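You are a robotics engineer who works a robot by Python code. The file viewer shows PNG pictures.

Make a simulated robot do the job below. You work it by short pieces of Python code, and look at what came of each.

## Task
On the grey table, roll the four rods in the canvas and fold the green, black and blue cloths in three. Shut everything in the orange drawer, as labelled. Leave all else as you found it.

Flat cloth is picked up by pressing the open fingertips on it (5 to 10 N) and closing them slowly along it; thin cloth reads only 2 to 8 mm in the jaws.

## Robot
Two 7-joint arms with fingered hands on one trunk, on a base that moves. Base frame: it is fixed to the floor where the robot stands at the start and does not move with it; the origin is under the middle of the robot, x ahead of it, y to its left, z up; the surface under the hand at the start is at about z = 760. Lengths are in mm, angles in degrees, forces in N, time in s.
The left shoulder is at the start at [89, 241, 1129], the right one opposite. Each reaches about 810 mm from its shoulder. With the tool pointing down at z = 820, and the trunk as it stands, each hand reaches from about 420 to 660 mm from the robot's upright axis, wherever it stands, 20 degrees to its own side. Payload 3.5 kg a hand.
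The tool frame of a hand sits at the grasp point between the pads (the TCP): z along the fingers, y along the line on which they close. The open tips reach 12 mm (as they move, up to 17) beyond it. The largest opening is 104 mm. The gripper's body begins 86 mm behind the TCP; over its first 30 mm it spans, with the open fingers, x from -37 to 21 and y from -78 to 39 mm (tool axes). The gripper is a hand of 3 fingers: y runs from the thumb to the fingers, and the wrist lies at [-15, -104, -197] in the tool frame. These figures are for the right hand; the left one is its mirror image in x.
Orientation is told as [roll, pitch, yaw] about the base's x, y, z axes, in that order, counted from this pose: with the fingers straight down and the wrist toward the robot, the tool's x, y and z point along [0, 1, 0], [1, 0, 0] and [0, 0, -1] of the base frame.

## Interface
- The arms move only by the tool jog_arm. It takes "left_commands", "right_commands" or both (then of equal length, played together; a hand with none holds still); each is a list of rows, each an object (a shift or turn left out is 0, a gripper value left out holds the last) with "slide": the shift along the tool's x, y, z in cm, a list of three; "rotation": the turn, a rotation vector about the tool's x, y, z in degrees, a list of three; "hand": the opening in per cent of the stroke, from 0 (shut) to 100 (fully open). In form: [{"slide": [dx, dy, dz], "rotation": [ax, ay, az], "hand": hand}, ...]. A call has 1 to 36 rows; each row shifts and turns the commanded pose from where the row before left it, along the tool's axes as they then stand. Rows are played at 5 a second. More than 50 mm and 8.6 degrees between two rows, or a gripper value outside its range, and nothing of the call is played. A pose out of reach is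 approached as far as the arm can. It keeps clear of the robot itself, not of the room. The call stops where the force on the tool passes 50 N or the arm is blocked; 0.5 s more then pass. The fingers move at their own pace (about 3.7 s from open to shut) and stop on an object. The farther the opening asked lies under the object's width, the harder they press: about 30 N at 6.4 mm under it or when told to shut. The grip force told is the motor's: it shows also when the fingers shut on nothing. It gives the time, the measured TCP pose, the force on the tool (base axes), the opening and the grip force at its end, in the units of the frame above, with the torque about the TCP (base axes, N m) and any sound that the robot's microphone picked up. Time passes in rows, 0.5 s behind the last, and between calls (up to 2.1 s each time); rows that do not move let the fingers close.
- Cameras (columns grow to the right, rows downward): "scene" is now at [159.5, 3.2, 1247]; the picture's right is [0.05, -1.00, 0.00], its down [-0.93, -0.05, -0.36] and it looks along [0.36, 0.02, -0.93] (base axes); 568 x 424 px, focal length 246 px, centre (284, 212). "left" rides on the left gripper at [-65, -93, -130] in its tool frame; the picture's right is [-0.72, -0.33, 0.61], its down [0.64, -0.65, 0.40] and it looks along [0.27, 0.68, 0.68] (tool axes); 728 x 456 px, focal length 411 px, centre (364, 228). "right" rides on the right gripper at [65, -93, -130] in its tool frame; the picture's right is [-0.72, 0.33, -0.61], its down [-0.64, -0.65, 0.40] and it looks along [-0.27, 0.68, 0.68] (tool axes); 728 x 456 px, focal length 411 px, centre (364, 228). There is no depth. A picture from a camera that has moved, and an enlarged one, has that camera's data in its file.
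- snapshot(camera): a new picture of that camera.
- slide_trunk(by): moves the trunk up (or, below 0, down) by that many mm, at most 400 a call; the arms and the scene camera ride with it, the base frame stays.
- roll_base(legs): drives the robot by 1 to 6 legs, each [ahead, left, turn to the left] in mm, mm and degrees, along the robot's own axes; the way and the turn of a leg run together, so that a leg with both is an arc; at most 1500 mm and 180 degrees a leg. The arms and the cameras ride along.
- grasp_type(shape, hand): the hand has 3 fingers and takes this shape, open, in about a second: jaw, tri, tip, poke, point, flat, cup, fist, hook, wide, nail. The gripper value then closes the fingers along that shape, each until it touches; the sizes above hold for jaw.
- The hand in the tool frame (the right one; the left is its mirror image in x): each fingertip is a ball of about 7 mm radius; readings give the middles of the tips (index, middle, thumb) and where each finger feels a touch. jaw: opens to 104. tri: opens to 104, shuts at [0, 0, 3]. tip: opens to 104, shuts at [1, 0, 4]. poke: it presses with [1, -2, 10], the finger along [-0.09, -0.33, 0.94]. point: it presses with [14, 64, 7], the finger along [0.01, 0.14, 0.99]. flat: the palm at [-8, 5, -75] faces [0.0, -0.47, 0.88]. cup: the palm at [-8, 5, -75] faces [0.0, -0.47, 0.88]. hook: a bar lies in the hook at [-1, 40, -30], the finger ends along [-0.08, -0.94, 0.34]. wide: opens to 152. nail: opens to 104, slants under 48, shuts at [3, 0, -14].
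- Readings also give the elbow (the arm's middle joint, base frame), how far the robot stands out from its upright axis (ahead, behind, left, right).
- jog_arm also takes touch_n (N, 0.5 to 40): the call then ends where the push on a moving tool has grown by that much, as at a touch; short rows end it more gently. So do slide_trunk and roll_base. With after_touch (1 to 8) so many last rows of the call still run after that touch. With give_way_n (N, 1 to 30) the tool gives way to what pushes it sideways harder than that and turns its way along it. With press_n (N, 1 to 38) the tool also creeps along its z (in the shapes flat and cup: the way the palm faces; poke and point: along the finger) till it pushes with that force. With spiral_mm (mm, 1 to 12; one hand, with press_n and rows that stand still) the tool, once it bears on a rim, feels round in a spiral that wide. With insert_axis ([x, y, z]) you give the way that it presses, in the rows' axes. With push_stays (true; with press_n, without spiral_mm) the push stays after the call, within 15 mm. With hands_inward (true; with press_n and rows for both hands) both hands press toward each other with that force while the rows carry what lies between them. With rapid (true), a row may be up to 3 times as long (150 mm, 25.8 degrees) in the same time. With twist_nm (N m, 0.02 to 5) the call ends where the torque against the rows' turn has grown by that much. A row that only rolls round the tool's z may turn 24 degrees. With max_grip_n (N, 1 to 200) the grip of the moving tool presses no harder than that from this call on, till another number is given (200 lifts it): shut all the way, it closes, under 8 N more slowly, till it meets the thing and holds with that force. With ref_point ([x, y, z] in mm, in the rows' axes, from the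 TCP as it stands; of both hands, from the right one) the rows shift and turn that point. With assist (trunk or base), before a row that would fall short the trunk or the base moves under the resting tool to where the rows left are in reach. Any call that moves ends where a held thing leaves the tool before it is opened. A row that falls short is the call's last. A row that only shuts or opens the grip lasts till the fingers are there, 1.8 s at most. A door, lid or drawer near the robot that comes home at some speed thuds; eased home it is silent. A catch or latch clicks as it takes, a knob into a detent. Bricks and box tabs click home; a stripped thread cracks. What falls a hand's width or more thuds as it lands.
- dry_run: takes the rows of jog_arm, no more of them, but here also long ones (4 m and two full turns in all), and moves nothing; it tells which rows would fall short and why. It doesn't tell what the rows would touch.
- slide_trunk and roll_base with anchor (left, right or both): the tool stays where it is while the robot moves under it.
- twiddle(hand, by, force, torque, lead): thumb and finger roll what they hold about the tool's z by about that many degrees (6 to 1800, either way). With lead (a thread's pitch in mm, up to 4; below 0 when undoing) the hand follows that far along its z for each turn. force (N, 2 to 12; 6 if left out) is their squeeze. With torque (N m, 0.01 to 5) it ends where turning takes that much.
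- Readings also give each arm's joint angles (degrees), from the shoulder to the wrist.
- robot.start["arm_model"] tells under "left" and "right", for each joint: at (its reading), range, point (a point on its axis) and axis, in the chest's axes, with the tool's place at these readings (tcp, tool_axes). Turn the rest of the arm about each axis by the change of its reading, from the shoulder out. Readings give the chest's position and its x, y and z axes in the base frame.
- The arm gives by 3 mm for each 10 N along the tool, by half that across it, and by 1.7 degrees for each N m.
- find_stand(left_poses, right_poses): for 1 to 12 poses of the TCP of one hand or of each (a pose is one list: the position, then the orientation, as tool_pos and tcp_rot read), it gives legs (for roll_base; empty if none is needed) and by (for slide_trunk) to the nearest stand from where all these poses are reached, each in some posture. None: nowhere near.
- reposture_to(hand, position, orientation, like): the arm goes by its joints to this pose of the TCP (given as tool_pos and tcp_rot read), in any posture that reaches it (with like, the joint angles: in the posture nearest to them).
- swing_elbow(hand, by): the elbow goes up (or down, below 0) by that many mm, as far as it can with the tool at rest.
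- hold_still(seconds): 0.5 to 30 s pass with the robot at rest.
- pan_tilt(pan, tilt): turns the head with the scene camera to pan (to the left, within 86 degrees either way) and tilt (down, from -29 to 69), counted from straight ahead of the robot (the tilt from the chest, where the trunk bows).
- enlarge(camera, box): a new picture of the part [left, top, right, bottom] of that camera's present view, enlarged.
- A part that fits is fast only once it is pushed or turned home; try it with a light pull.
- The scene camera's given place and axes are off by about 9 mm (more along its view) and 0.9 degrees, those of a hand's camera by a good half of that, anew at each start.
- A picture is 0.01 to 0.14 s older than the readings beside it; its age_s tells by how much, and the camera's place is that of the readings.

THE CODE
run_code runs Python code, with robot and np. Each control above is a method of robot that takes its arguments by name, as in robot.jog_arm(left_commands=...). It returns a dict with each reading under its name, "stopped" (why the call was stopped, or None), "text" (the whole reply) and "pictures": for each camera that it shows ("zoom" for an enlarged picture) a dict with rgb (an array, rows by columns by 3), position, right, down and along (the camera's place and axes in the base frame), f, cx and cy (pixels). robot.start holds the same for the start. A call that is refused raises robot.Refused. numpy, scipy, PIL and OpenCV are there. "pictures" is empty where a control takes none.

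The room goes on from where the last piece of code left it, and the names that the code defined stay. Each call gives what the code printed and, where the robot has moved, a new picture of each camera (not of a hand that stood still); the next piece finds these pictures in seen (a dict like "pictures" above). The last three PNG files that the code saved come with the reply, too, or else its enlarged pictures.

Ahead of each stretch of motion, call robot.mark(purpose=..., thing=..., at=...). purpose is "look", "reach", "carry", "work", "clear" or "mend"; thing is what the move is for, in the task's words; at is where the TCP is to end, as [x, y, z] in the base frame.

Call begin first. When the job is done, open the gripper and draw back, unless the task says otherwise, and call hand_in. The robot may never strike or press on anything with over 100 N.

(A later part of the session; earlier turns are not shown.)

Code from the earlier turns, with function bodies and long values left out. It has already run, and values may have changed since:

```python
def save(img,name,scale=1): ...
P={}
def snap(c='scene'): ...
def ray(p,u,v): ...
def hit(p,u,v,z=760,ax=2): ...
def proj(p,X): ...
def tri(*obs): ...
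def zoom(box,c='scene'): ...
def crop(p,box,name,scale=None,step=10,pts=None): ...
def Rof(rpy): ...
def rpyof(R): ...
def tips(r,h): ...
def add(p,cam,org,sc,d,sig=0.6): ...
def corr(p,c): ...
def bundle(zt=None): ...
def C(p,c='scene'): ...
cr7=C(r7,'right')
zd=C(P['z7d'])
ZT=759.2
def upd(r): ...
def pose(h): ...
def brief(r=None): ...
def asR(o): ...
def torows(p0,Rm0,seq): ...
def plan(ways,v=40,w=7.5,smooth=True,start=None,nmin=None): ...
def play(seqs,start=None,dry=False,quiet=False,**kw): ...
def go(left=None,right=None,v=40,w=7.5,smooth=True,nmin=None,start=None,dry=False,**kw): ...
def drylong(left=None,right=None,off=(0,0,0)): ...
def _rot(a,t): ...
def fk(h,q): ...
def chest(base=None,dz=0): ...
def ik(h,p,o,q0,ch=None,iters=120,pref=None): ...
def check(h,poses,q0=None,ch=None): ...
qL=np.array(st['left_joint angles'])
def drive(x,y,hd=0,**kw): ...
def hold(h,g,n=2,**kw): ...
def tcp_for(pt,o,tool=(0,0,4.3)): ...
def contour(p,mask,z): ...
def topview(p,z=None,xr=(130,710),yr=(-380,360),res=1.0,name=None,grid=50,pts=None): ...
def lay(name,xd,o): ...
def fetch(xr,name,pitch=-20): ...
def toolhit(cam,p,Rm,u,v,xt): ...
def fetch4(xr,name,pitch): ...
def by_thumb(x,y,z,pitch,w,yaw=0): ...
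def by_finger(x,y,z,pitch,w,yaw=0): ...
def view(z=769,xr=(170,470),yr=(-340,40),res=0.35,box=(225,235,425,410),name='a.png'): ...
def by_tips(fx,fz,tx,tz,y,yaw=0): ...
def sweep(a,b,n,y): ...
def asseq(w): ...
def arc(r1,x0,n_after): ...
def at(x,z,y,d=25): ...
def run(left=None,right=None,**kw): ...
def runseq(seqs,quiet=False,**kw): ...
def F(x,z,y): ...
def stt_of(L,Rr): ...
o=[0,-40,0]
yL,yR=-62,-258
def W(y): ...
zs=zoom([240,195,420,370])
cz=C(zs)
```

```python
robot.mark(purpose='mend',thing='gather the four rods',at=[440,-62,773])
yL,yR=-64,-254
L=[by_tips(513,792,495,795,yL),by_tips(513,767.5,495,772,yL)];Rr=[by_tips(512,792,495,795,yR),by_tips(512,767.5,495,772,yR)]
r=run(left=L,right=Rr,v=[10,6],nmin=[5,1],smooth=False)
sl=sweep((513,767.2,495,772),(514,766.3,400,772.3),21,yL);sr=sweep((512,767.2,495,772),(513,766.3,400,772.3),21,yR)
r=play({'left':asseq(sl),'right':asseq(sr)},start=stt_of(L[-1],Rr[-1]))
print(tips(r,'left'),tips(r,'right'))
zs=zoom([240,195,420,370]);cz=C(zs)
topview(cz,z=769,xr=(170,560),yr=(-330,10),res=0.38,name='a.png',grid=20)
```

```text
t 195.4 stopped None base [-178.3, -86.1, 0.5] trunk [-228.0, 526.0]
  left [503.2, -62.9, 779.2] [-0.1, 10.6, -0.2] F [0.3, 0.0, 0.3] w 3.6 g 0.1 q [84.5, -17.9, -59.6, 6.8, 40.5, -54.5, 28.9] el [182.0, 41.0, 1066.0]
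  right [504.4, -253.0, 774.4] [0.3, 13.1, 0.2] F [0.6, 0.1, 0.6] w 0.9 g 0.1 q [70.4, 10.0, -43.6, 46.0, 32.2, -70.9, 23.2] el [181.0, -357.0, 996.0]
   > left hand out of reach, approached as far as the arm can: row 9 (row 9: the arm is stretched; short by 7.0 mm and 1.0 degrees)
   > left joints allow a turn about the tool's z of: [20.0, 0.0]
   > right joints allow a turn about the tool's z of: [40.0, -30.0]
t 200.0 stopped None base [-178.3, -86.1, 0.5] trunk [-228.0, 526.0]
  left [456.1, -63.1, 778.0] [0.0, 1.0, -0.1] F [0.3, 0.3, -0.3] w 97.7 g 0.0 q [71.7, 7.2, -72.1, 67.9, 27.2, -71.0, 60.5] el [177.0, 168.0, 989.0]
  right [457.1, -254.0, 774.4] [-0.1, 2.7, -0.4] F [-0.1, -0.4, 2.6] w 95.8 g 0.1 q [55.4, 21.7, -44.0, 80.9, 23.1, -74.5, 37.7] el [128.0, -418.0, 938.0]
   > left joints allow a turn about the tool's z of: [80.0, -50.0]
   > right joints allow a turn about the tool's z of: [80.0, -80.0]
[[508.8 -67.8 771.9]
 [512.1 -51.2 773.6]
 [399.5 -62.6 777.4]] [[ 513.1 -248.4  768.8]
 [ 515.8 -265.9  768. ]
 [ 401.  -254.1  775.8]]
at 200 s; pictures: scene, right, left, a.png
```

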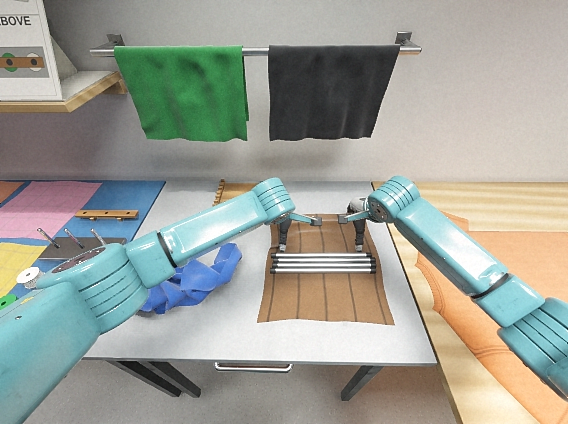

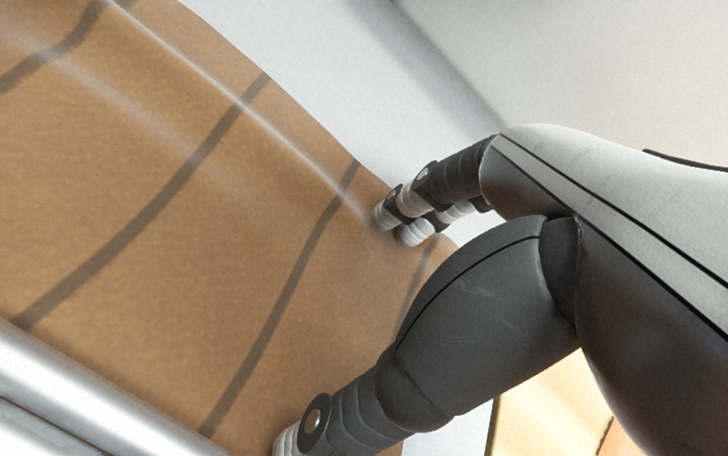

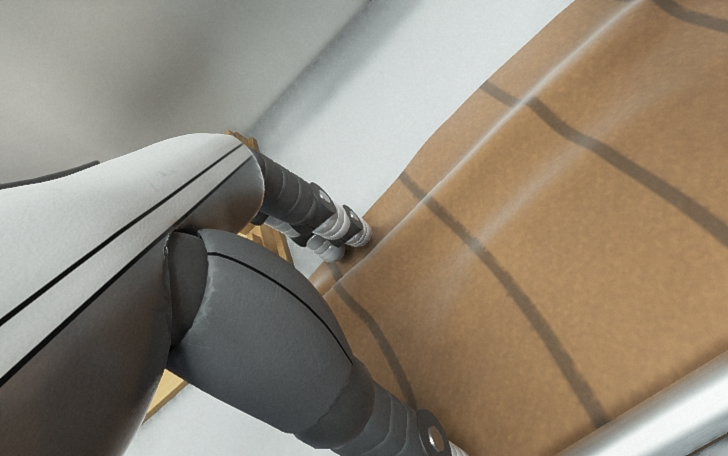

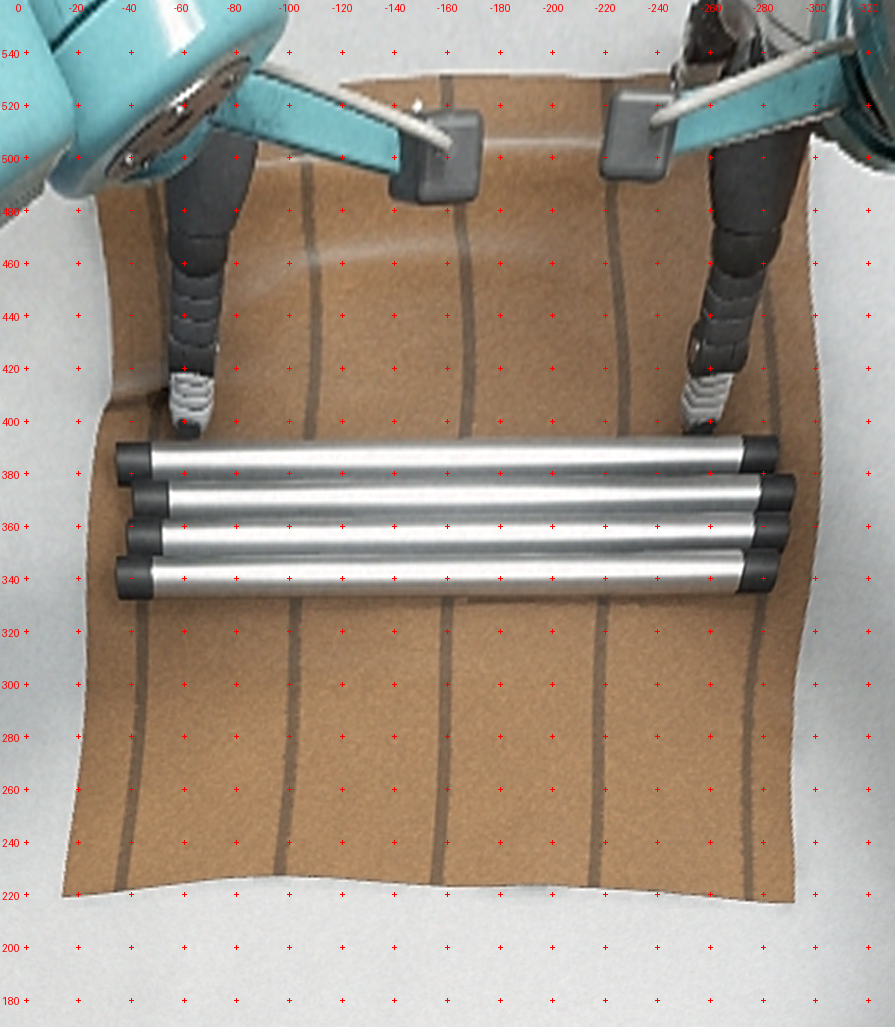

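```python
def two(y,back): return sweep((512,775,403,777),(511,784,404,776),1,y)+sweep((511,784,404,776),(462,786,404,776),9,y)+sweep((462,786,404,776),(462,766.5,403,772.5),3,y)+sweep((462,766.5,403,772.5),(462+back,766.3,383,772.3),6,y)
r=runseq({'left':asseq(two(yL,10)),'right':asseq(two(yR,2))})
print(tips(r,'left'),tips(r,'right'))
zs=zoom([240,195,420,370]);cz=C(zs)
topview(cz,z=769,xr=(170,560),yr=(-330,10),res=0.38,name='a.png',grid=20)
for b,dz in(([-300,-85],0),([-350,-85],-60),([-330,-85],-100)):
    print(b,dz)
    seq=lambda y:[([250,y,775],[0,-10,0]),([165,y,775],[0,-20,0]),([143,y,760],[0,-72,0]),([260,y,800],[0,-20,0]),([320,y,785],[0,20,0]),([290,y,800],[0,55,0])]
    check('left',seq(-62),qL,chest(b,dz));check('right',seq(-254),qL,chest(b,dz))
```

```text
t 204.3 stopped None base [-178.3, -86.2, 0.5] trunk [-228.0, 526.0]
  left [428.6, -64.0, 775.0] [0.1, 3.7, -0.1] F [-1.0, -0.2, 3.4] w 75.4 g 0.1 q [70.4, 9.1, -72.3, 73.8, 28.5, -75.4, 62.1] el [173.0, 177.0, 983.0]
  right [424.5, -253.8, 774.7] [0.2, 3.8, 0.0] F [0.2, 0.1, 3.4] w 69.3 g 0.0 q [52.0, 25.2, -44.5, 89.7, 23.9, -78.3, 40.6] el [113.0, -435.1, 931.0]
   > left joints allow a turn about the tool's z of: [90.0, -60.0]
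   > right joints allow a turn about the tool's z of: [100.0, -90.0]
[[473.  -69.6 768.6]
 [476.3 -52.8 768.2]
 [384.2 -63.6 775.1]] [[ 466.6 -248.   768.4]
 [ 467.7 -264.4  768. ]
 [ 383.3 -253.7  774.1]]
[-300, -85] 0
l [250 -62 775] [  0. -10.   0.] q [ 47.  11. -59.  99.  -4. -83.  60.] err 0 0 elb [-24. 191. 895.] wr [113. -47. 951.]
l [165 -62 775] [  0. -20.   0.] q [ 18.   7. -51. 116. -34. -78.  50.] err 0 0 elb [-154.  169.  833.] wr [ -1. -47. 925.]
l [143 -62 760] [  0. -72.   0.] q [  17.   12.  -72.   82. -105.  -78.  114.] err 0 0 elb [-170.  193.  832.] wr [-77. -47. 722.]
l [260 -62 800] [  0. -20.   0.] q [ 38.   8. -51. 102. -19. -78.  53.] err 0 0 elb [-59. 173. 869.] wr [ 95. -47. 950.]
l [320 -62 785] [ 0. 20.  0.] q [ 80.   0. -72.  48.  50. -76.  46.] err 0 0 elb [  73.  129. 1029.] wr [ 289.  -47. 1006.]
l [290 -62 800] [ 0. 55.  0.] q [ 85. -10. -66.  19.  65. -95.  28.] err 49 6 elb [  73.   78. 1061.] wr [ 329.  -25. 1014.]
r [ 250 -254  775] [  0. -10.   0.] q [ 38.  33. -46. 111.   7. -74.  52.] err 0 0 elb [ -73. -473.  905.] wr [ 113. -269.  951.]
r [ 165 -254  775] [  0. -20.   0.] q [ 14.  35. -41. 129. -16. -71.  55.] err 0 0 elb [-175. -481.  873.] wr [  -1. -269.  925.]
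r [ 143 -254  760] [  0. -72.   0.] q [  12.   35.  -65.   95. -104.  -75.  125.] err 0 0 elb [-196. -476.  868.] wr [ -77. -269.  722.]
r [ 260 -254  800] [  0. -20.   0.] q [ 37.  35. -48. 115.  -3. -70.  58.] err 0 0 elb [ -81. -482.  907.] wr [  94. -269.  950.]
r [ 320 -254  785] [ 0. 20.  0.] q [ 77.  23. -71.  65.  56. -76.  40.] err 0 0 elb [  55. -420. 1023.] wr [ 289. -269. 1006.]
r [ 290 -254  800] [ 0. 55.  0.] q [ 88.  -2. -73.   8.  73. -94.   9.] err 26 3 elb [  83. -290. 1071.] wr [ 355. -273. 1010.]
[-350, -85] -60
l [250 -62 775] [  0. -10.   0.] q [ 65.  13. -66.  93.  11. -84.  65.] err 0 0 elb [-13. 198. 902.] wr [113. -47. 951.]
l [165 -62 775] [  0. -20.   0.] q [ 38.  10. -55. 115. -19. -90.  54.] err 0 0 elb [-110.  183.  809.] wr [ -1. -47. 925.]
l [143 -62 760] [  0. -72.   0.] q [ 22.  14. -68.  92. -98. -70. 104.] err 0 0 elb [-194.  201.  778.] wr [-77. -47. 722.]
l [260 -62 800] [  0. -20.   0.] q [ 53.   8. -53.  97.  -7. -82.  54.] err 0 0 elb [-47. 176. 857.] wr [ 95. -47. 950.]
l [320 -62 785] [ 0. 20.  0.] q [ 89. -13. -57.  18.  45. -73.  29.] err 6 1 elb [  24.   64. 1027.] wr [ 281.  -44. 1005.]
l [290 -62 800] [ 0. 55.  0.] q [  90.  -10.  -54.   18.   52. -100.   26.] err 78 10 elb [  30.   81. 1030.] wr [ 293.  -13. 1014.]
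r [ 250 -254  775] [  0. -10.   0.] q [ 55.  34. -52. 105.  18. -76.  53.] err 0 0 elb [ -67. -476.  894.] wr [ 113. -269.  951.]
r [ 165 -254  775] [  0. -20.   0.] q [ 38.  40. -50. 128.  -2. -79.  61.] err 0 0 elb [-138. -504.  860.] wr [  -1. -269.  925.]
r [ 143 -254  760] [  0. -72.   0.] q [ 15.  36. -59. 105. -96. -65. 116.] err 0 0 elb [-229. -485.  815.] wr [ -77. -269.  722.]
r [ 260 -254  800] [  0. -20.   0.] q [ 52.  35. -50. 110.   8. -73.  55.] err 0 0 elb [ -79. -479.  884.] wr [  94. -269.  950.]
r [ 320 -254  785] [ 0. 20.  0.] q [ 87.  14. -69.  45.  60. -77.  28.] err 0 0 elb [  30. -374. 1007.] wr [ 289. -269. 1006.]
r [ 290 -254  800] [ 0. 55.  0.] q [  93.    3.  -69.   18.   68. -100.   14.] err 57 7 elb [  39. -317. 1036.] wr [ 315. -278. 1017.]
[-330, -85] -100
l [250 -62 775] [  0. -10.   0.] q [ 74.  17. -73. 100.  20. -89.  72.] err 0 0 elb [ 27. 215. 903.] wr [113. -47. 951.]
l [165 -62 775] [  0. -20.   0.] q [  55.   16.  -69.  122.   -7. -103.   68.] err 0 0 elb [-28. 212. 823.] wr [ -1. -47. 925.]
l [143 -62 760] [  0. -72.   0.] q [ 19.  15. -67. 104. -96. -68.  95.] err 0 0 elb [-189.  209.  737.] wr [-77. -47. 722.]
l [260 -62 800] [  0. -20.   0.] q [ 53.   7. -50. 105.  -7. -90.  50.] err 0 0 elb [-26. 169. 818.] wr [ 95. -47. 950.]
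l [320 -62 785] [ 0. 20.  0.] q [ 93.  -4. -73.  37.  61. -81.  40.] err 0 0 elb [ 56. 108. 997.] wr [ 289.  -47. 1006.]
l [290 -62 800] [ 0. 55.  0.] q [ 98. -14. -71.   8.  74. -99.  23.] err 55 8 elb [  46.   58. 1024.] wr [ 315.  -19. 1012.]
r [ 250 -254  775] [  0. -10.   0.] q [ 64.  40. -60. 113.  25. -81.  61.] err 0 0 elb [ -35. -499.  893.] wr [ 113. -269.  951.]
r [ 165 -254  775] [  0. -20.   0.] q [ 52.  47. -62. 136.   5. -87.  71.] err 0 0 elb [ -87. -529.  869.] wr [  -1. -269.  925.]
r [ 143 -254  760] [  0. -72.   0.] q [ 12.  40. -57. 116. -93. -65. 108.] err 0 0 elb [-221. -500.  784.] wr [ -77. -269.  722.]
r [ 260 -254  800] [  0. -20.   0.] q [ 56.  38. -51. 117.  13. -80.  57.] err 0 0 elb [ -51. -492.  865.] wr [  94. -269.  950.]
r [ 320 -254  785] [ 0. 20.  0.] q [ 93.  21. -78.  58.  69. -80.  36.] err 0 0 elb [  47. -408.  994.] wr [ 289. -269. 1006.]
r [ 290 -254  800] [ 0. 55.  0.] q [  99.   -3.  -77.    4.   78. -102.    7.] err 40 5 elb [  58. -282. 1025.] wr [ 337. -276. 1012.]
at 204 s; pictures: scene, right, left, a.png
```

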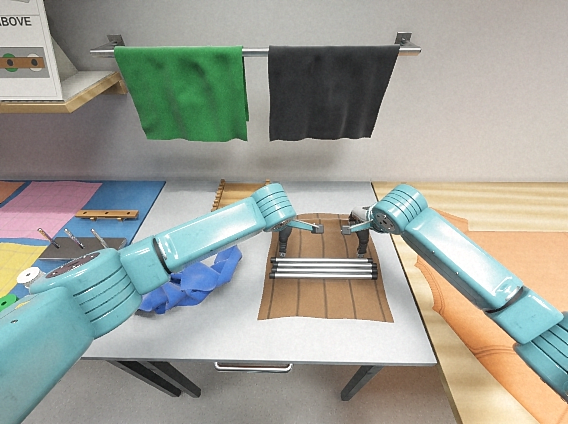

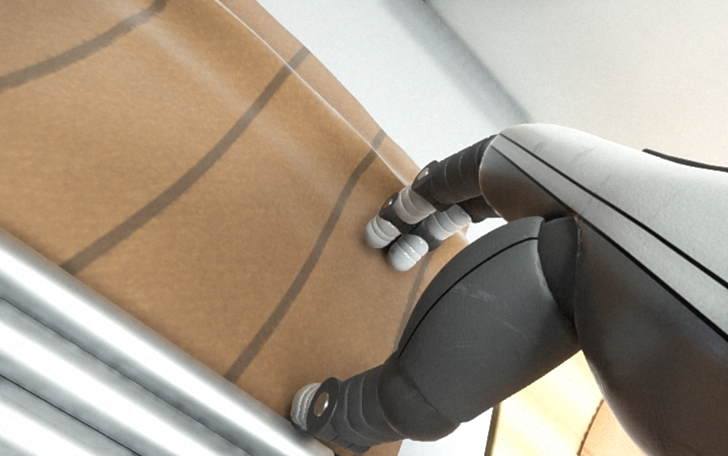

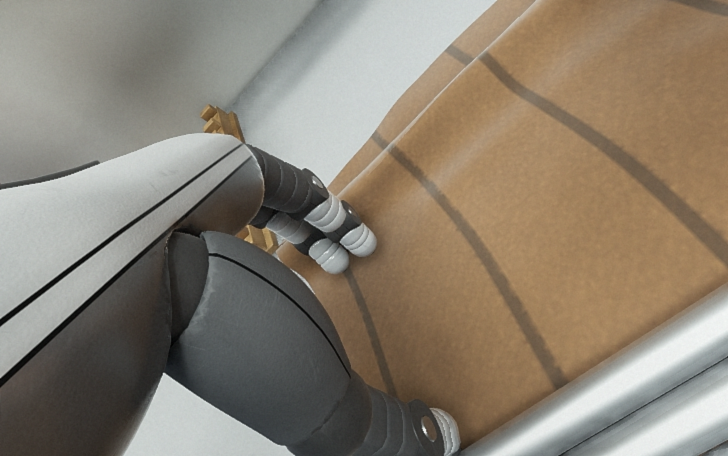

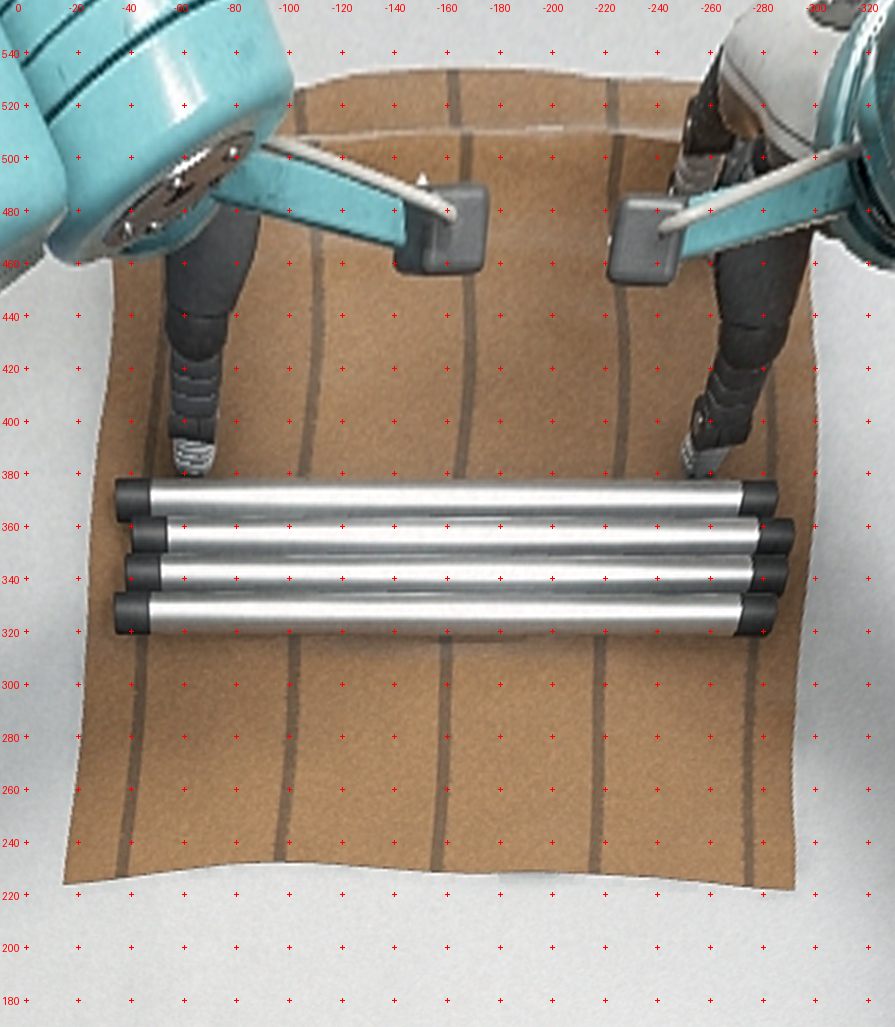

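```python
robot.mark(purpose='work',thing='slide the canvas to the table edge',at=[176,-62,772])
pl,Rl=pose('left');pr,Rr_=pose('right')
r=run(left=[(pl+[3,0,14],Rl,None),([410,-62,812],[0,0,0],14)],right=[(pr+[3,0,14],Rr_,None),([410,-254,812],[0,0,0],14)],v=[8,15],quiet=True)
r=drive(-290,-85)
yL,yR=-60,-252
def W(y): return [at(280,795,y,29),at(279,766.8,y,29)]
r=run(left=W(yL),right=W(yR),v=[10,6],nmin=[6,1],smooth=False)
L=W(yL)[-1];Rr=W(yR)[-1]
r=go(left=[at(275,766.8,yL,29),at(184,766.8,yL,29),at(178,766.8,yL,29)],right=[at(275,766.8,yR,29),at(187,766.8,yR,29),at(181,766.8,yR,29)],v=[3,8,3],start=stt_of(L,Rr))
zs=zoom([235,205,400,335]);cz=C(zs)
topview(cz,z=763,xr=(100,470),yr=(-330,10),res=0.38,name='a.png',grid=20)
```

```text
t 209.9 stopped None base [-289.9, -86.5, 0.3] trunk [-228.0, 526.0]
  left [278.1, -60.7, 772.8] [-0.1, -1.1, -0.2] F [-0.9, 0.9, 4.7] w 13.7 g 0.1 q [66.2, 14.1, -75.1, 88.9, 20.5, -79.8, 70.5] el [46.0, 205.9, 966.0]
  right [278.5, -252.0, 772.6] [-0.1, -1.4, 0.3] F [-0.3, -0.2, 4.1] w 13.1 g 0.0 q [44.3, 29.8, -44.5, 102.8, 17.1, -78.2, 46.2] el [-31.0, -455.0, 914.0]
   > left joints allow a turn about the tool's z of: [120.0, -80.0]
   > right joints allow a turn about the tool's z of: [130.0, -130.0]
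t 213.4 stopped None base [-289.9, -86.5, 0.3] trunk [-228.0, 526.0]
  left [178.5, -60.1, 772.8] [-0.1, -1.3, -0.2] F [1.1, -0.5, 3.4] w 13.9 g 0.0 q [60.3, 19.0, -79.6, 111.1, 14.3, -93.6, 80.4] el [23.0, 230.0, 942.0]
  right [181.6, -252.0, 772.8] [-0.2, -1.4, 0.2] F [1.9, 0.1, 4.1] w 13.1 g 0.0 q [32.8, 37.3, -45.6, 124.6, 11.4, -86.1, 54.7] el [-84.0, -490.0, 903.0]
   > left joints allow a turn about the tool's z of: [230.0, -30.0]
   > right joints allow a turn about the tool's z of: [40.0, -240.0]
at 213 s; pictures: scene, right, left, a.png
```

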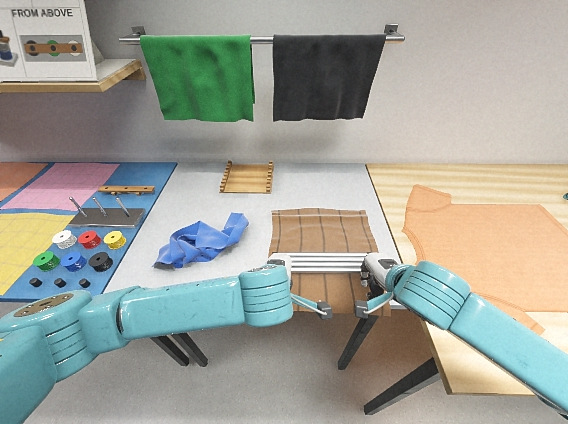

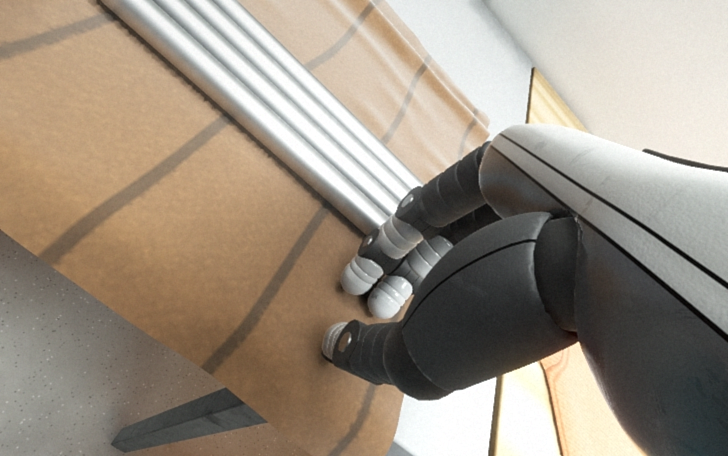

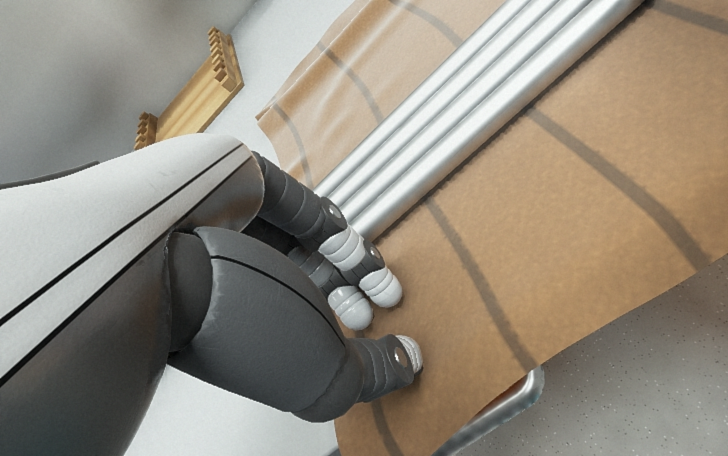

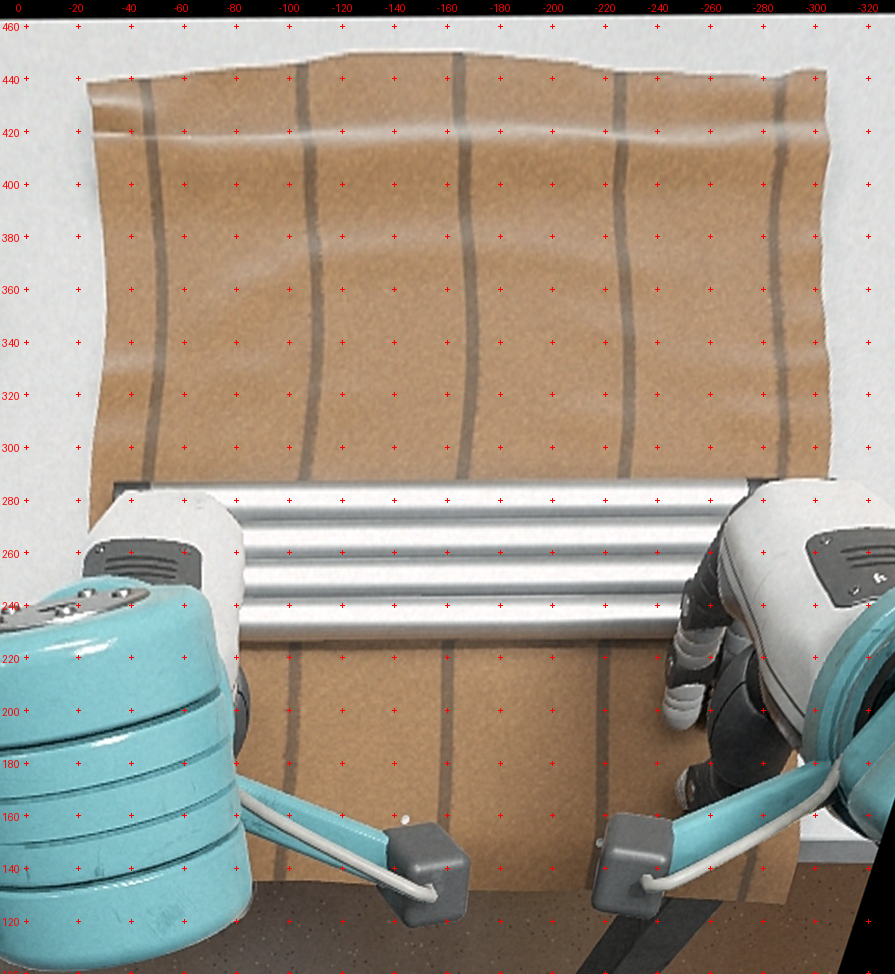

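```python
cl=C(seen['left'],'left');cr=C(seen['right'],'right')
print('s3',tri((cl,703,266),(cr,45,260)))
def px(x,y,z=763): return proj(cz,[x,y,z])
print('s2',tri((cl,531,369),(cz,*px(134.5,-96.5))))
print('s4',tri((cr,208,371),(cz,*px(130.5,-215))))
for z in(745,750,755): print(z,hit(cl,440,452,z),hit(cl,470,418,z),hit(cr,262,418,z),hit(cr,315,455,z))
print('table edge',hit(cz,*px(150,-300),ZT),hit(cl,320,424,ZT),hit(cr,395,440,ZT))
```

```text
s3 (array([ 138.4, -156.3,  748.6]), [array([1. , 0.9]), array([ 1. , -0.8])])
s2 (array([138. , -96.4, 757.2]), [array([2.8, 1.9]), array([-0.5, -1.5])])
s4 (array([ 140.1, -220.5,  741.1]), [array([0.5, 1.6]), array([-0.8, -0.6])])
745 [136.6 -47.2 745. ] [140.7 -64.3 745. ] [ 136.  -245.9  745. ] [ 135.6 -272.5  745. ]
750 [135.1 -49.6 750. ] [139.1 -66.2 750. ] [ 134.4 -244.   750. ] [ 134.  -269.8  750. ]
755 [133.7 -52.  755. ] [137.5 -68.  755. ] [ 132.8 -242.1  755. ] [ 132.4 -267.   755. ]
table edge [ 151.8 -301.6  759.2] [167.9  -6.2 759.2] [ 152.7 -297.   759.2]
at 213 s; pictures: none, as the robot has not moved
```

```python
r=go(left=[at(170,766.8,yL,29)],right=[at(173,766.8,yR,29)],v=3,start=stt_of(at(178,766.8,yL,29),at(181,766.8,yR,29)),quiet=True)
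robot.mark(purpose='reach',thing='near edge of the canvas',at=[138,yL,762])
def W(y): return [([170,y,788],[0,-4,0],30),([120,y,795],[0,-35,0],44),([98,y,758],[0,-72,0],44)]
go(left=W(yL),right=W(yR),v=[8,20,20],dry=True)
r=run(left=W(yL),right=W(yR),v=[8,20,20],max_grip_n=12)
```

```text
12 rows: left hand would fall short: row 7 (row 7: the arm would meet the robot's body; short by 3.0 mm and 3.0 degrees; another posture of the arm reaches the last pose; with assist the robot looks for a place from which the rows are in reach)
left fingertips at the last pose, as now bent (base frame): [[107.0, -66.0, 769.0], [107.0, -49.0, 769.0], [97.0, -60.0, 740.0]]
right fingertips at the last pose, as now bent (base frame): [[106.0, -245.0, 770.0], [105.0, -262.0, 769.0], [95.0, -251.0, 741.0]]
t 216.4 stopped None base [-289.9, -86.5, 0.3] trunk [-228.0, 526.0]
  left [123.5, -60.0, 791.0] [-0.1, -34.9, 0.2] F [0.4, 1.3, -1.3] w 44.5 g 0.1 q [51.8, 18.6, -102.1, 120.9, -36.0, -105.9, 92.4] el [-16.0, 228.0, 903.0]
  right [118.9, -251.5, 790.7] [0.6, -37.6, -0.4] F [0.2, -0.1, -0.6] w 42.6 g 0.0 q [6.2, 45.2, -56.8, 134.6, -54.2, -68.7, 81.9] el [-200.0, -521.0, 900.0]
   > left hand out of reach, approached as far as the arm can: row 7 (row 7: the arm would meet the robot's body; short by 3.0 mm and 3.0 degrees)
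   > left joints allow a turn about the tool's z of: [140.0, 0.0]
   > right joints allow a turn about the tool's z of: [90.0, -300.0]
at 216 s; pictures: scene, right, left
```

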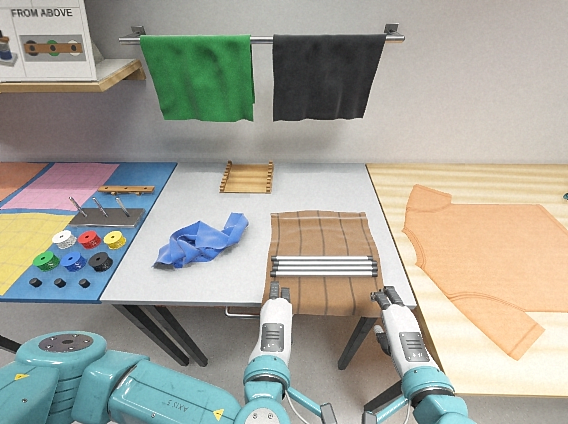

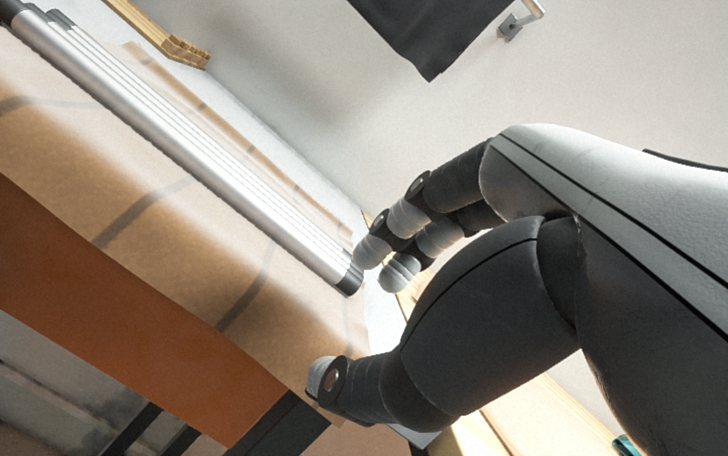

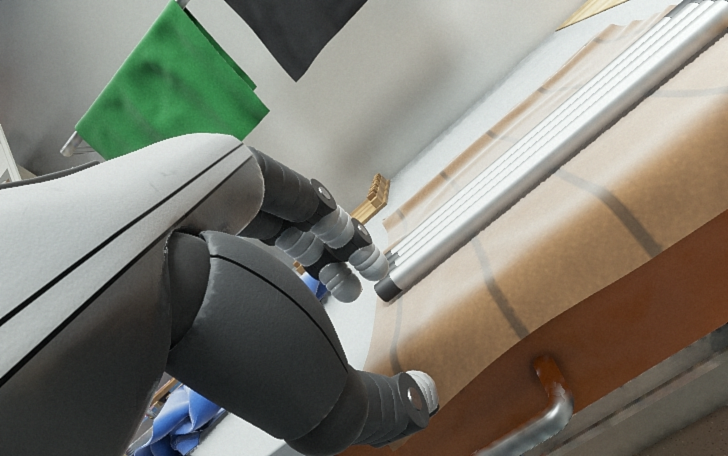

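```python
P['l13']=seen['left'];P['r13']=seen['right']
cl=C(seen['left'],'left');cr=C(seen['right'],'right')
print('s3',tri((cl,657,253),(cr,98,247)))
for x in(135,139,143): print(x,'s2',hit(cl,524,336,x,0),'s4',hit(cr,219,330,x,0),hit(cl,445,402,x,0),hit(cr,290,389,x,0))
print('handle R bend',tri((cl,570,414),(zd,862/2,486/2),(cr7,612/3,680/3)))
print('handle R foot',hit(cl,543,362,680),hit(cl,543,362,675))
r=drive(-372,-85,anchor='both');brief()
def W(y): return [([100,y,756],[0,-72,0],44)]
go(left=W(yL),right=W(yR),v=20,dry=True)
```

```text
s3 (array([ 144.4, -156.9,  733.6]), [array([0.6, 1. ]), array([ 1. , -0.6])])
135 s2 [135.  -95.7 744. ] s4 [ 135.  -217.3  739.2] [135.  -48.7 739.3] [ 135.  -261.1  735.2]
139 s2 [139.  -95.  741.3] s4 [ 139.  -218.   736.8] [139.  -46.8 736.5] [ 139.  -262.9  732.8]
143 s2 [143.  -94.3 738.5] s4 [ 143.  -218.8  734.5] [143.  -44.9 733.7] [ 143.  -264.7  730.3]
handle R bend (array([158.2, -82.9, 678.4]), [array([ 1.5, -3.1]), array([ 0.3, -1.7]), array([-2.9,  0.2])])
handle R foot [197.7 -82.1 680. ] [204.1 -80.9 675. ]
t 218.7 stopped None base [-370.7, -79.1, 0.7] trunk [-228.0, 526.0]
  left [125.6, -60.5, 790.7] [-0.1, -34.7, 0.2] F [-0.2, 1.3, -0.9] w 44.5 g 0.0 q [56.9, 19.3, -94.9, 111.0, -27.5, -93.2, 93.3] el [-74.0, 232.0, 924.0]
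  right [121.9, -251.2, 790.6] [0.5, -37.4, -0.4] F [-0.4, -0.2, -0.7] w 42.6 g 0.0 q [17.3, 40.7, -51.8, 124.7, -41.2, -62.6, 77.7] el [-232.0, -502.0, 890.0]
5 rows: every row is in reach
left fingertips at the last pose, as now bent (base frame): [[113.0, -66.0, 782.0], [113.0, -49.0, 782.0], [93.0, -60.0, 727.0]]
right fingertips at the last pose, as now bent (base frame): [[112.0, -246.0, 783.0], [112.0, -263.0, 783.0], [93.0, -252.0, 727.0]]
at 219 s; pictures: scene, right
```

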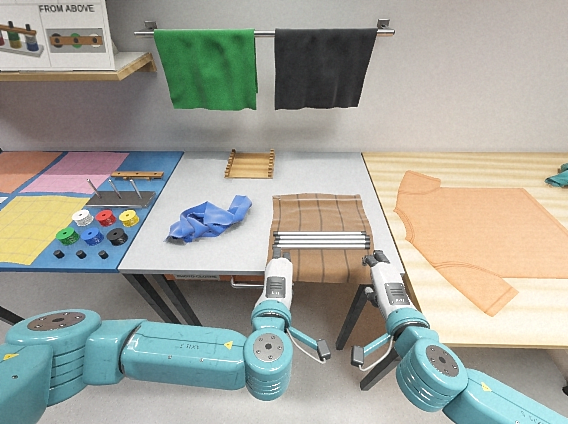

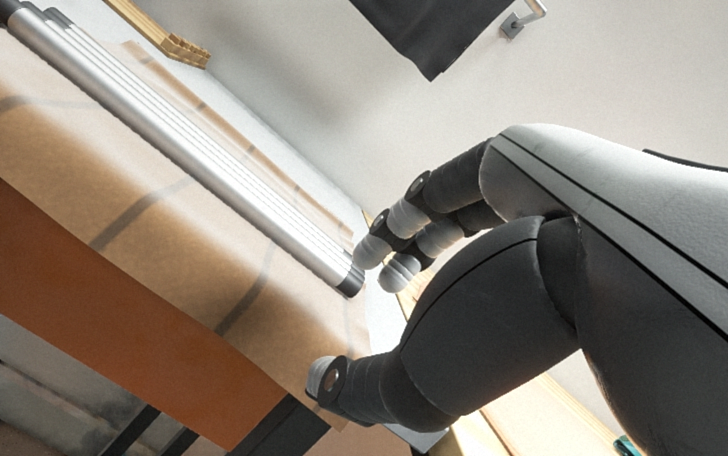

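```python
def W(y,z0): return [by_thumb(105,y,z0+18,-62,44),by_thumb(120,y,z0,-72,44),by_thumb(153,y,z0,-72,44),by_thumb(151,y,728.5,-72,44),by_thumb(140,y,741,-72,36)]
r=run(left=W(yL,723),right=W(yR,720),v=[15,15,9,4,4],smooth=False)
print(tips(r,'left'),tips(r,'right'))
```

```text
t 222.2 stopped None base [-370.9, -79.1, 0.7] trunk [-228.0, 526.0]
  left [144.4, -60.3, 766.6] [0.5, -72.0, -0.5] F [0.4, 1.9, -2.2] w 36.3 g 0.0 q [47.5, 10.2, -104.8, 74.8, -70.5, -95.7, 118.7] el [-109.0, 185.0, 884.0]
  right [144.8, -251.8, 766.6] [-0.1, -71.9, -0.1] F [0.1, 0.2, -1.5] w 34.8 g 0.1 q [16.2, 30.1, -57.1, 89.1, -103.2, -65.4, 127.1] el [-237.0, -453.0, 860.0]
   > left joints allow a turn about the tool's z of: [280.0, -80.0]
   > right joints allow a turn about the tool's z of: [130.0, -80.0]
[[155.6 -66.7 788.5]
 [156.2 -49.5 788.7]
 [139.2 -60.4 740.5]] [[ 156.2 -245.7  789.1]
 [ 156.2 -262.6  788.7]
 [ 140.  -252.1  740.4]]
at 222 s; pictures: scene, right, left
```

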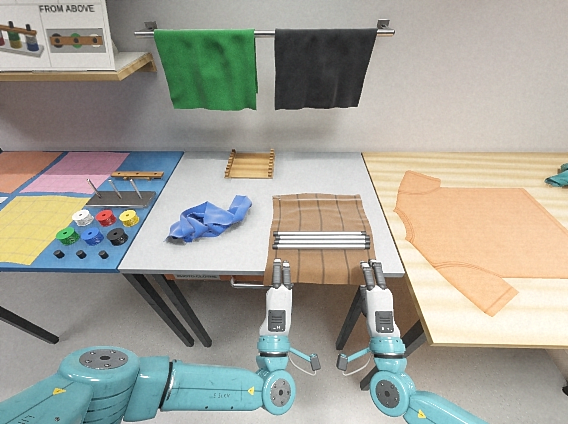

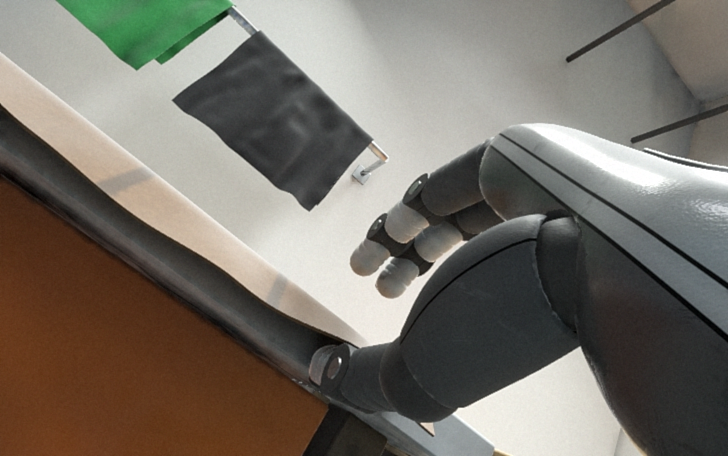

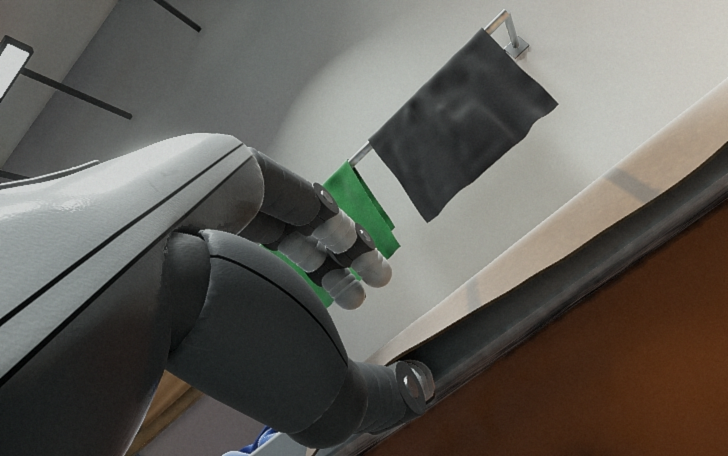

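```python
def W(y): return [by_thumb(138,y,750,-72,24),by_thumb(137,y,757,-72,12),by_thumb(137,y,759,-72,4)]
r=run(left=W(yL),right=W(yR),v=5,nmin=[2,2,2],smooth=False,quiet=True)
r=hold(['left','right'],0,2,max_grip_n=12);brief()
print(r['left_fingertips'],r['right_fingertips'])
zs=zoom([255,215,415,320])
```

```text
t 226.1 stopped None base [-370.9, -79.1, 0.7] trunk [-228.0, 526.0]
  left [137.5, -59.8, 769.6] [0.5, -72.0, -0.5] F [-0.5, 1.9, -1.4] w 0.0 g 12.1 q [47.2, 10.9, -104.9, 76.9, -71.1, -96.4, 117.4] el [-111.0, 189.0, 883.0]
  right [136.3, -252.1, 769.8] [0.0, -71.9, 0.3] F [0.5, -0.2, -0.8] w 0.0 g 11.9 q [15.1, 31.2, -57.2, 91.2, -103.3, -65.6, 126.6] el [-242.0, -459.0, 862.0]
   > left_mean force: [0.04, 2.03, -1.11]
   > right_mean force: [0.5, -0.44, -0.83]
   > left joints allow a turn about the tool's z of: [280.0, -80.0]
   > right joints allow a turn about the tool's z of: [130.0, -80.0]
[[-4.2, 4.1, 4.2], [10.7, 2.2, 4.5], [1.3, -6.9, 4.4]] [[5.9, 7.6, 3.6], [-10.3, 4.1, 3.7], [-0.4, -5.9, 3.3]]
at 226 s; pictures: scene, right, left, 217_zoom.png
```

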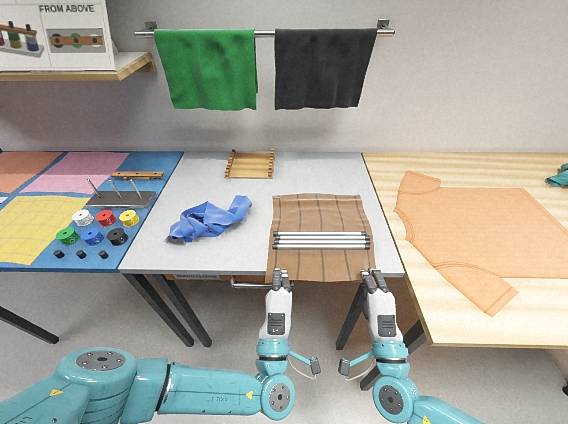

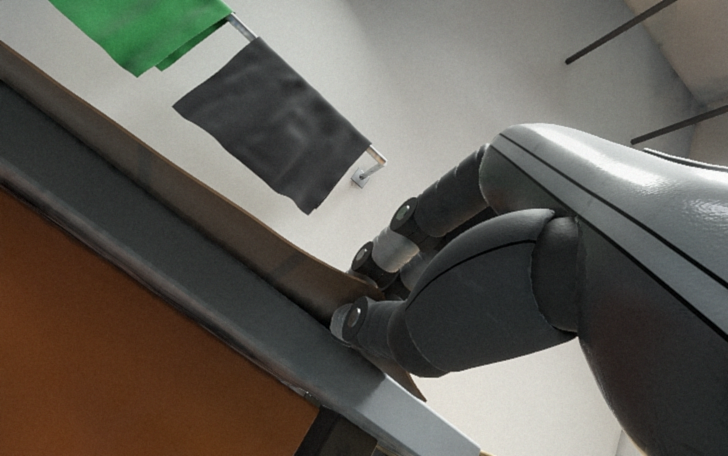

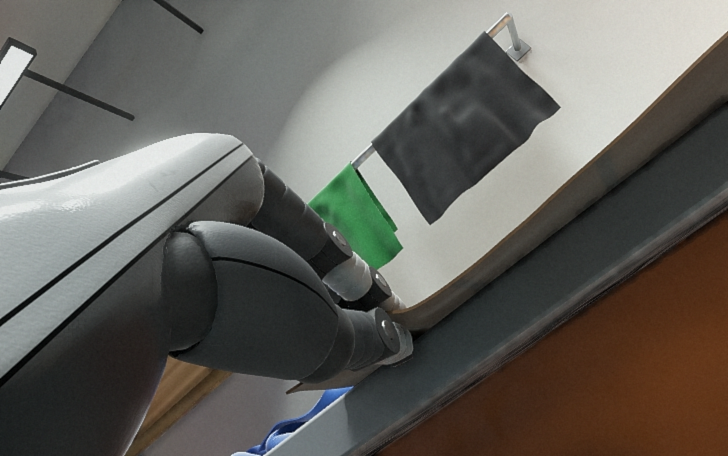

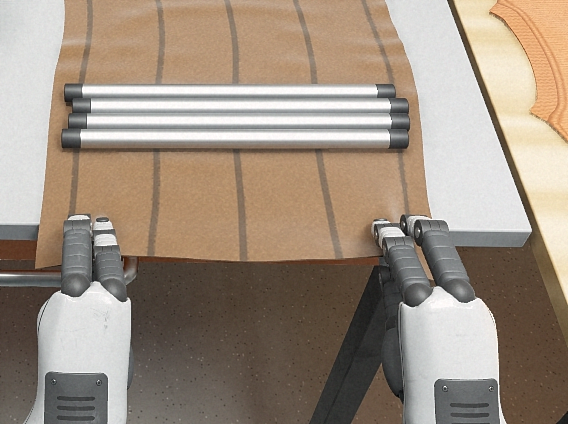

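```python
robot.mark(purpose='work',thing='canvas flap over the rods',at=[287,yL,781])
def W(y): return [([147,y,792],[0,-62,0],None),([180,y,820],[0,-42,0],None),([236,y,826],[0,-12,0],None)]
r=run(left=W(yL),right=W(yR),v=12,w=6,quiet=True);print(r['stopped'],r['left_tool_pos'],r['right_tool_pos'])
r=drive(-225,-85,anchor='both');brief()
def W(y): return [([270,y,808],[0,8,0],None),([287,y,783],[0,20,0],None)]
r=run(left=W(yL),right=W(yR),v=8,w=6)
zs=zoom([235,225,425,370]);cz=C(zs)
topview(cz,z=769,xr=(150,470),yr=(-330,10),res=0.38,name='a.png',grid=20)
```

```text
None [235.0, -59.6, 826.4] [235.2, -251.6, 827.1]
t 232.5 stopped None base [-221.1, -90.9, 0.7] trunk [-229.0, 525.0]
  left [236.8, -58.9, 825.9] [-0.2, -12.0, 0.1] F [0.9, 0.0, -0.6] w 0.0 g 12.7 q [59.6, 19.9, -79.6, 122.6, 3.2, -102.4, 80.8] el [87.0, 230.0, 941.0]
  right [236.8, -251.3, 826.8] [0.2, -12.4, -0.3] F [0.1, 0.1, -0.7] w 0.0 g 12.3 q [32.3, 40.1, -48.2, 136.8, 1.3, -89.6, 60.0] el [-23.0, -506.0, 910.0]
t 234.9 stopped None base [-221.0, -90.9, 0.7] trunk [-229.0, 525.0]
  left [286.7, -60.0, 784.0] [0.2, 19.9, 0.2] F [-0.3, -0.6, 1.0] w 0.0 g 12.3 q [64.9, 12.1, -65.4, 88.3, 38.1, -94.3, 61.8] el [114.0, 192.0, 964.0]
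  right [286.8, -251.5, 783.2] [0.0, 20.1, 0.1] F [-0.2, -0.1, 0.7] w 0.0 g 12.5 q [49.1, 27.2, -42.4, 101.3, 34.3, -98.3, 43.6] el [58.0, -448.0, 926.0]
   > left joints allow a turn about the tool's z of: [110.0, -80.0]
   > right joints allow a turn about the tool's z of: [120.0, -120.0]
at 235 s; pictures: scene, right, left, a.png
```

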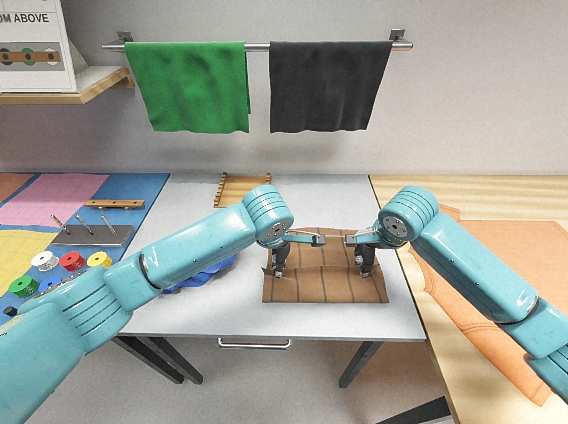

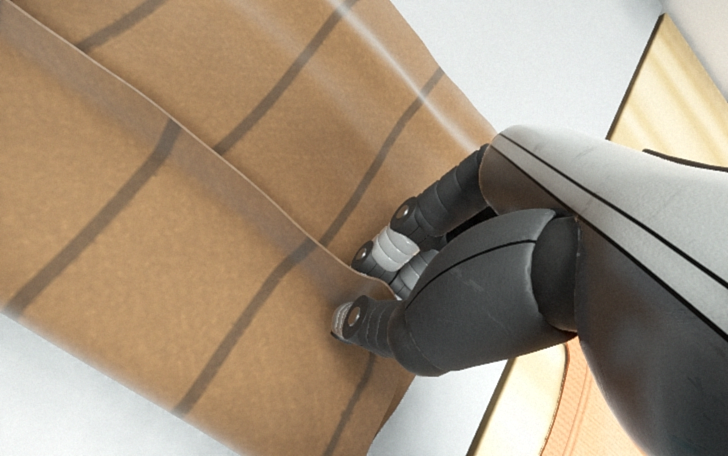

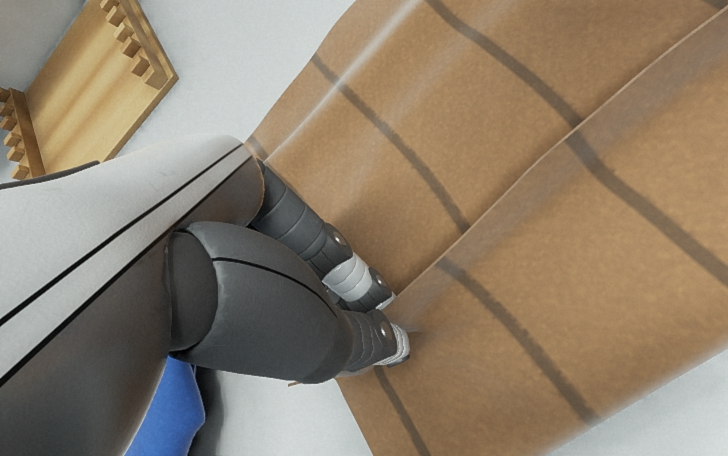

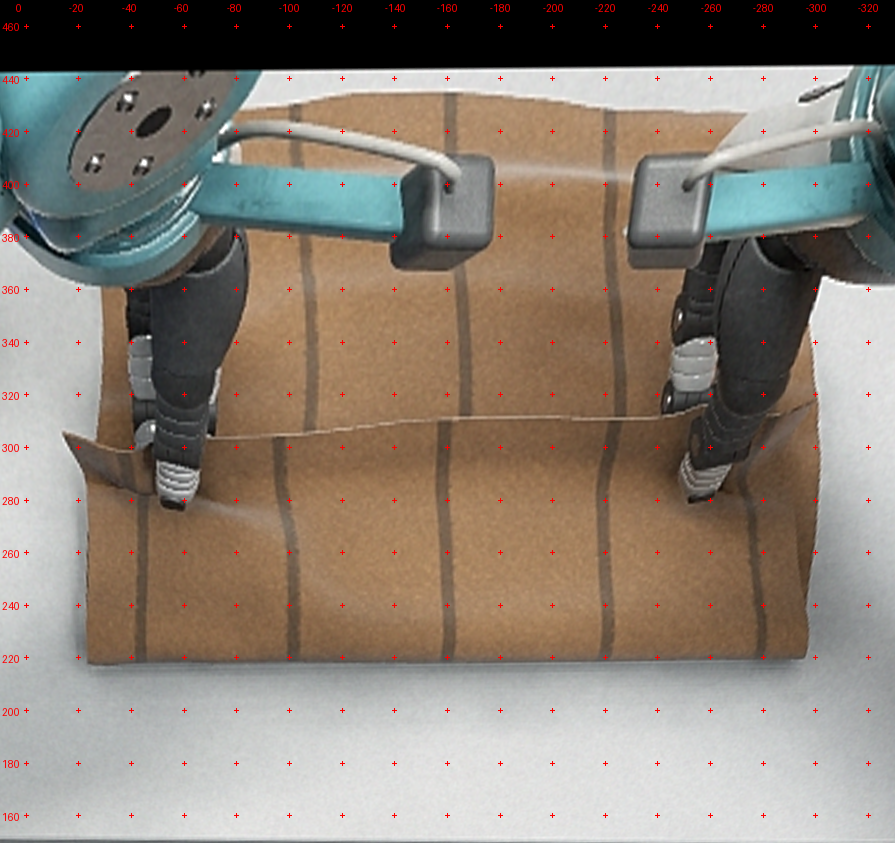

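```python
def W(y): return [by_thumb(280,y,784.5,16,18),by_thumb(296,y,778,5,22),by_thumb(312,y,775,0,26),by_thumb(310,y,798,0,40),by_tips(296,800,208,800,y)]
r=run(left=W(yL),right=W(yR),v=[5,7,7,10,16],nmin=[3,2,2,2,7],smooth=False)
zs=zoom([235,225,425,370]);cz=C(zs)
topview(cz,z=769,xr=(150,470),yr=(-330,10),res=0.38,name='a.png',grid=20)
```

```text
t 239.1 stopped None base [-221.0, -90.9, 0.7] trunk [-229.0, 525.0]
  left [251.7, -59.9, 802.7] [0.0, -0.3, 0.1] F [-0.1, 0.2, -0.5] w 72.4 g 0.0 q [58.9, 18.2, -72.3, 113.0, 15.8, -98.1, 74.6] el [88.0, 222.0, 940.0]
  right [251.7, -252.8, 803.5] [0.2, -0.6, 0.0] F [0.6, -0.2, -0.2] w 70.9 g 0.0 q [36.6, 36.3, -44.2, 126.7, 15.5, -91.8, 54.2] el [-1.0, -490.0, 910.0]
   > left joints allow a turn about the tool's z of: [230.0, -90.0]
   > right joints allow a turn about the tool's z of: [30.0, -240.0]
at 239 s; pictures: scene, right, left, a.png
```

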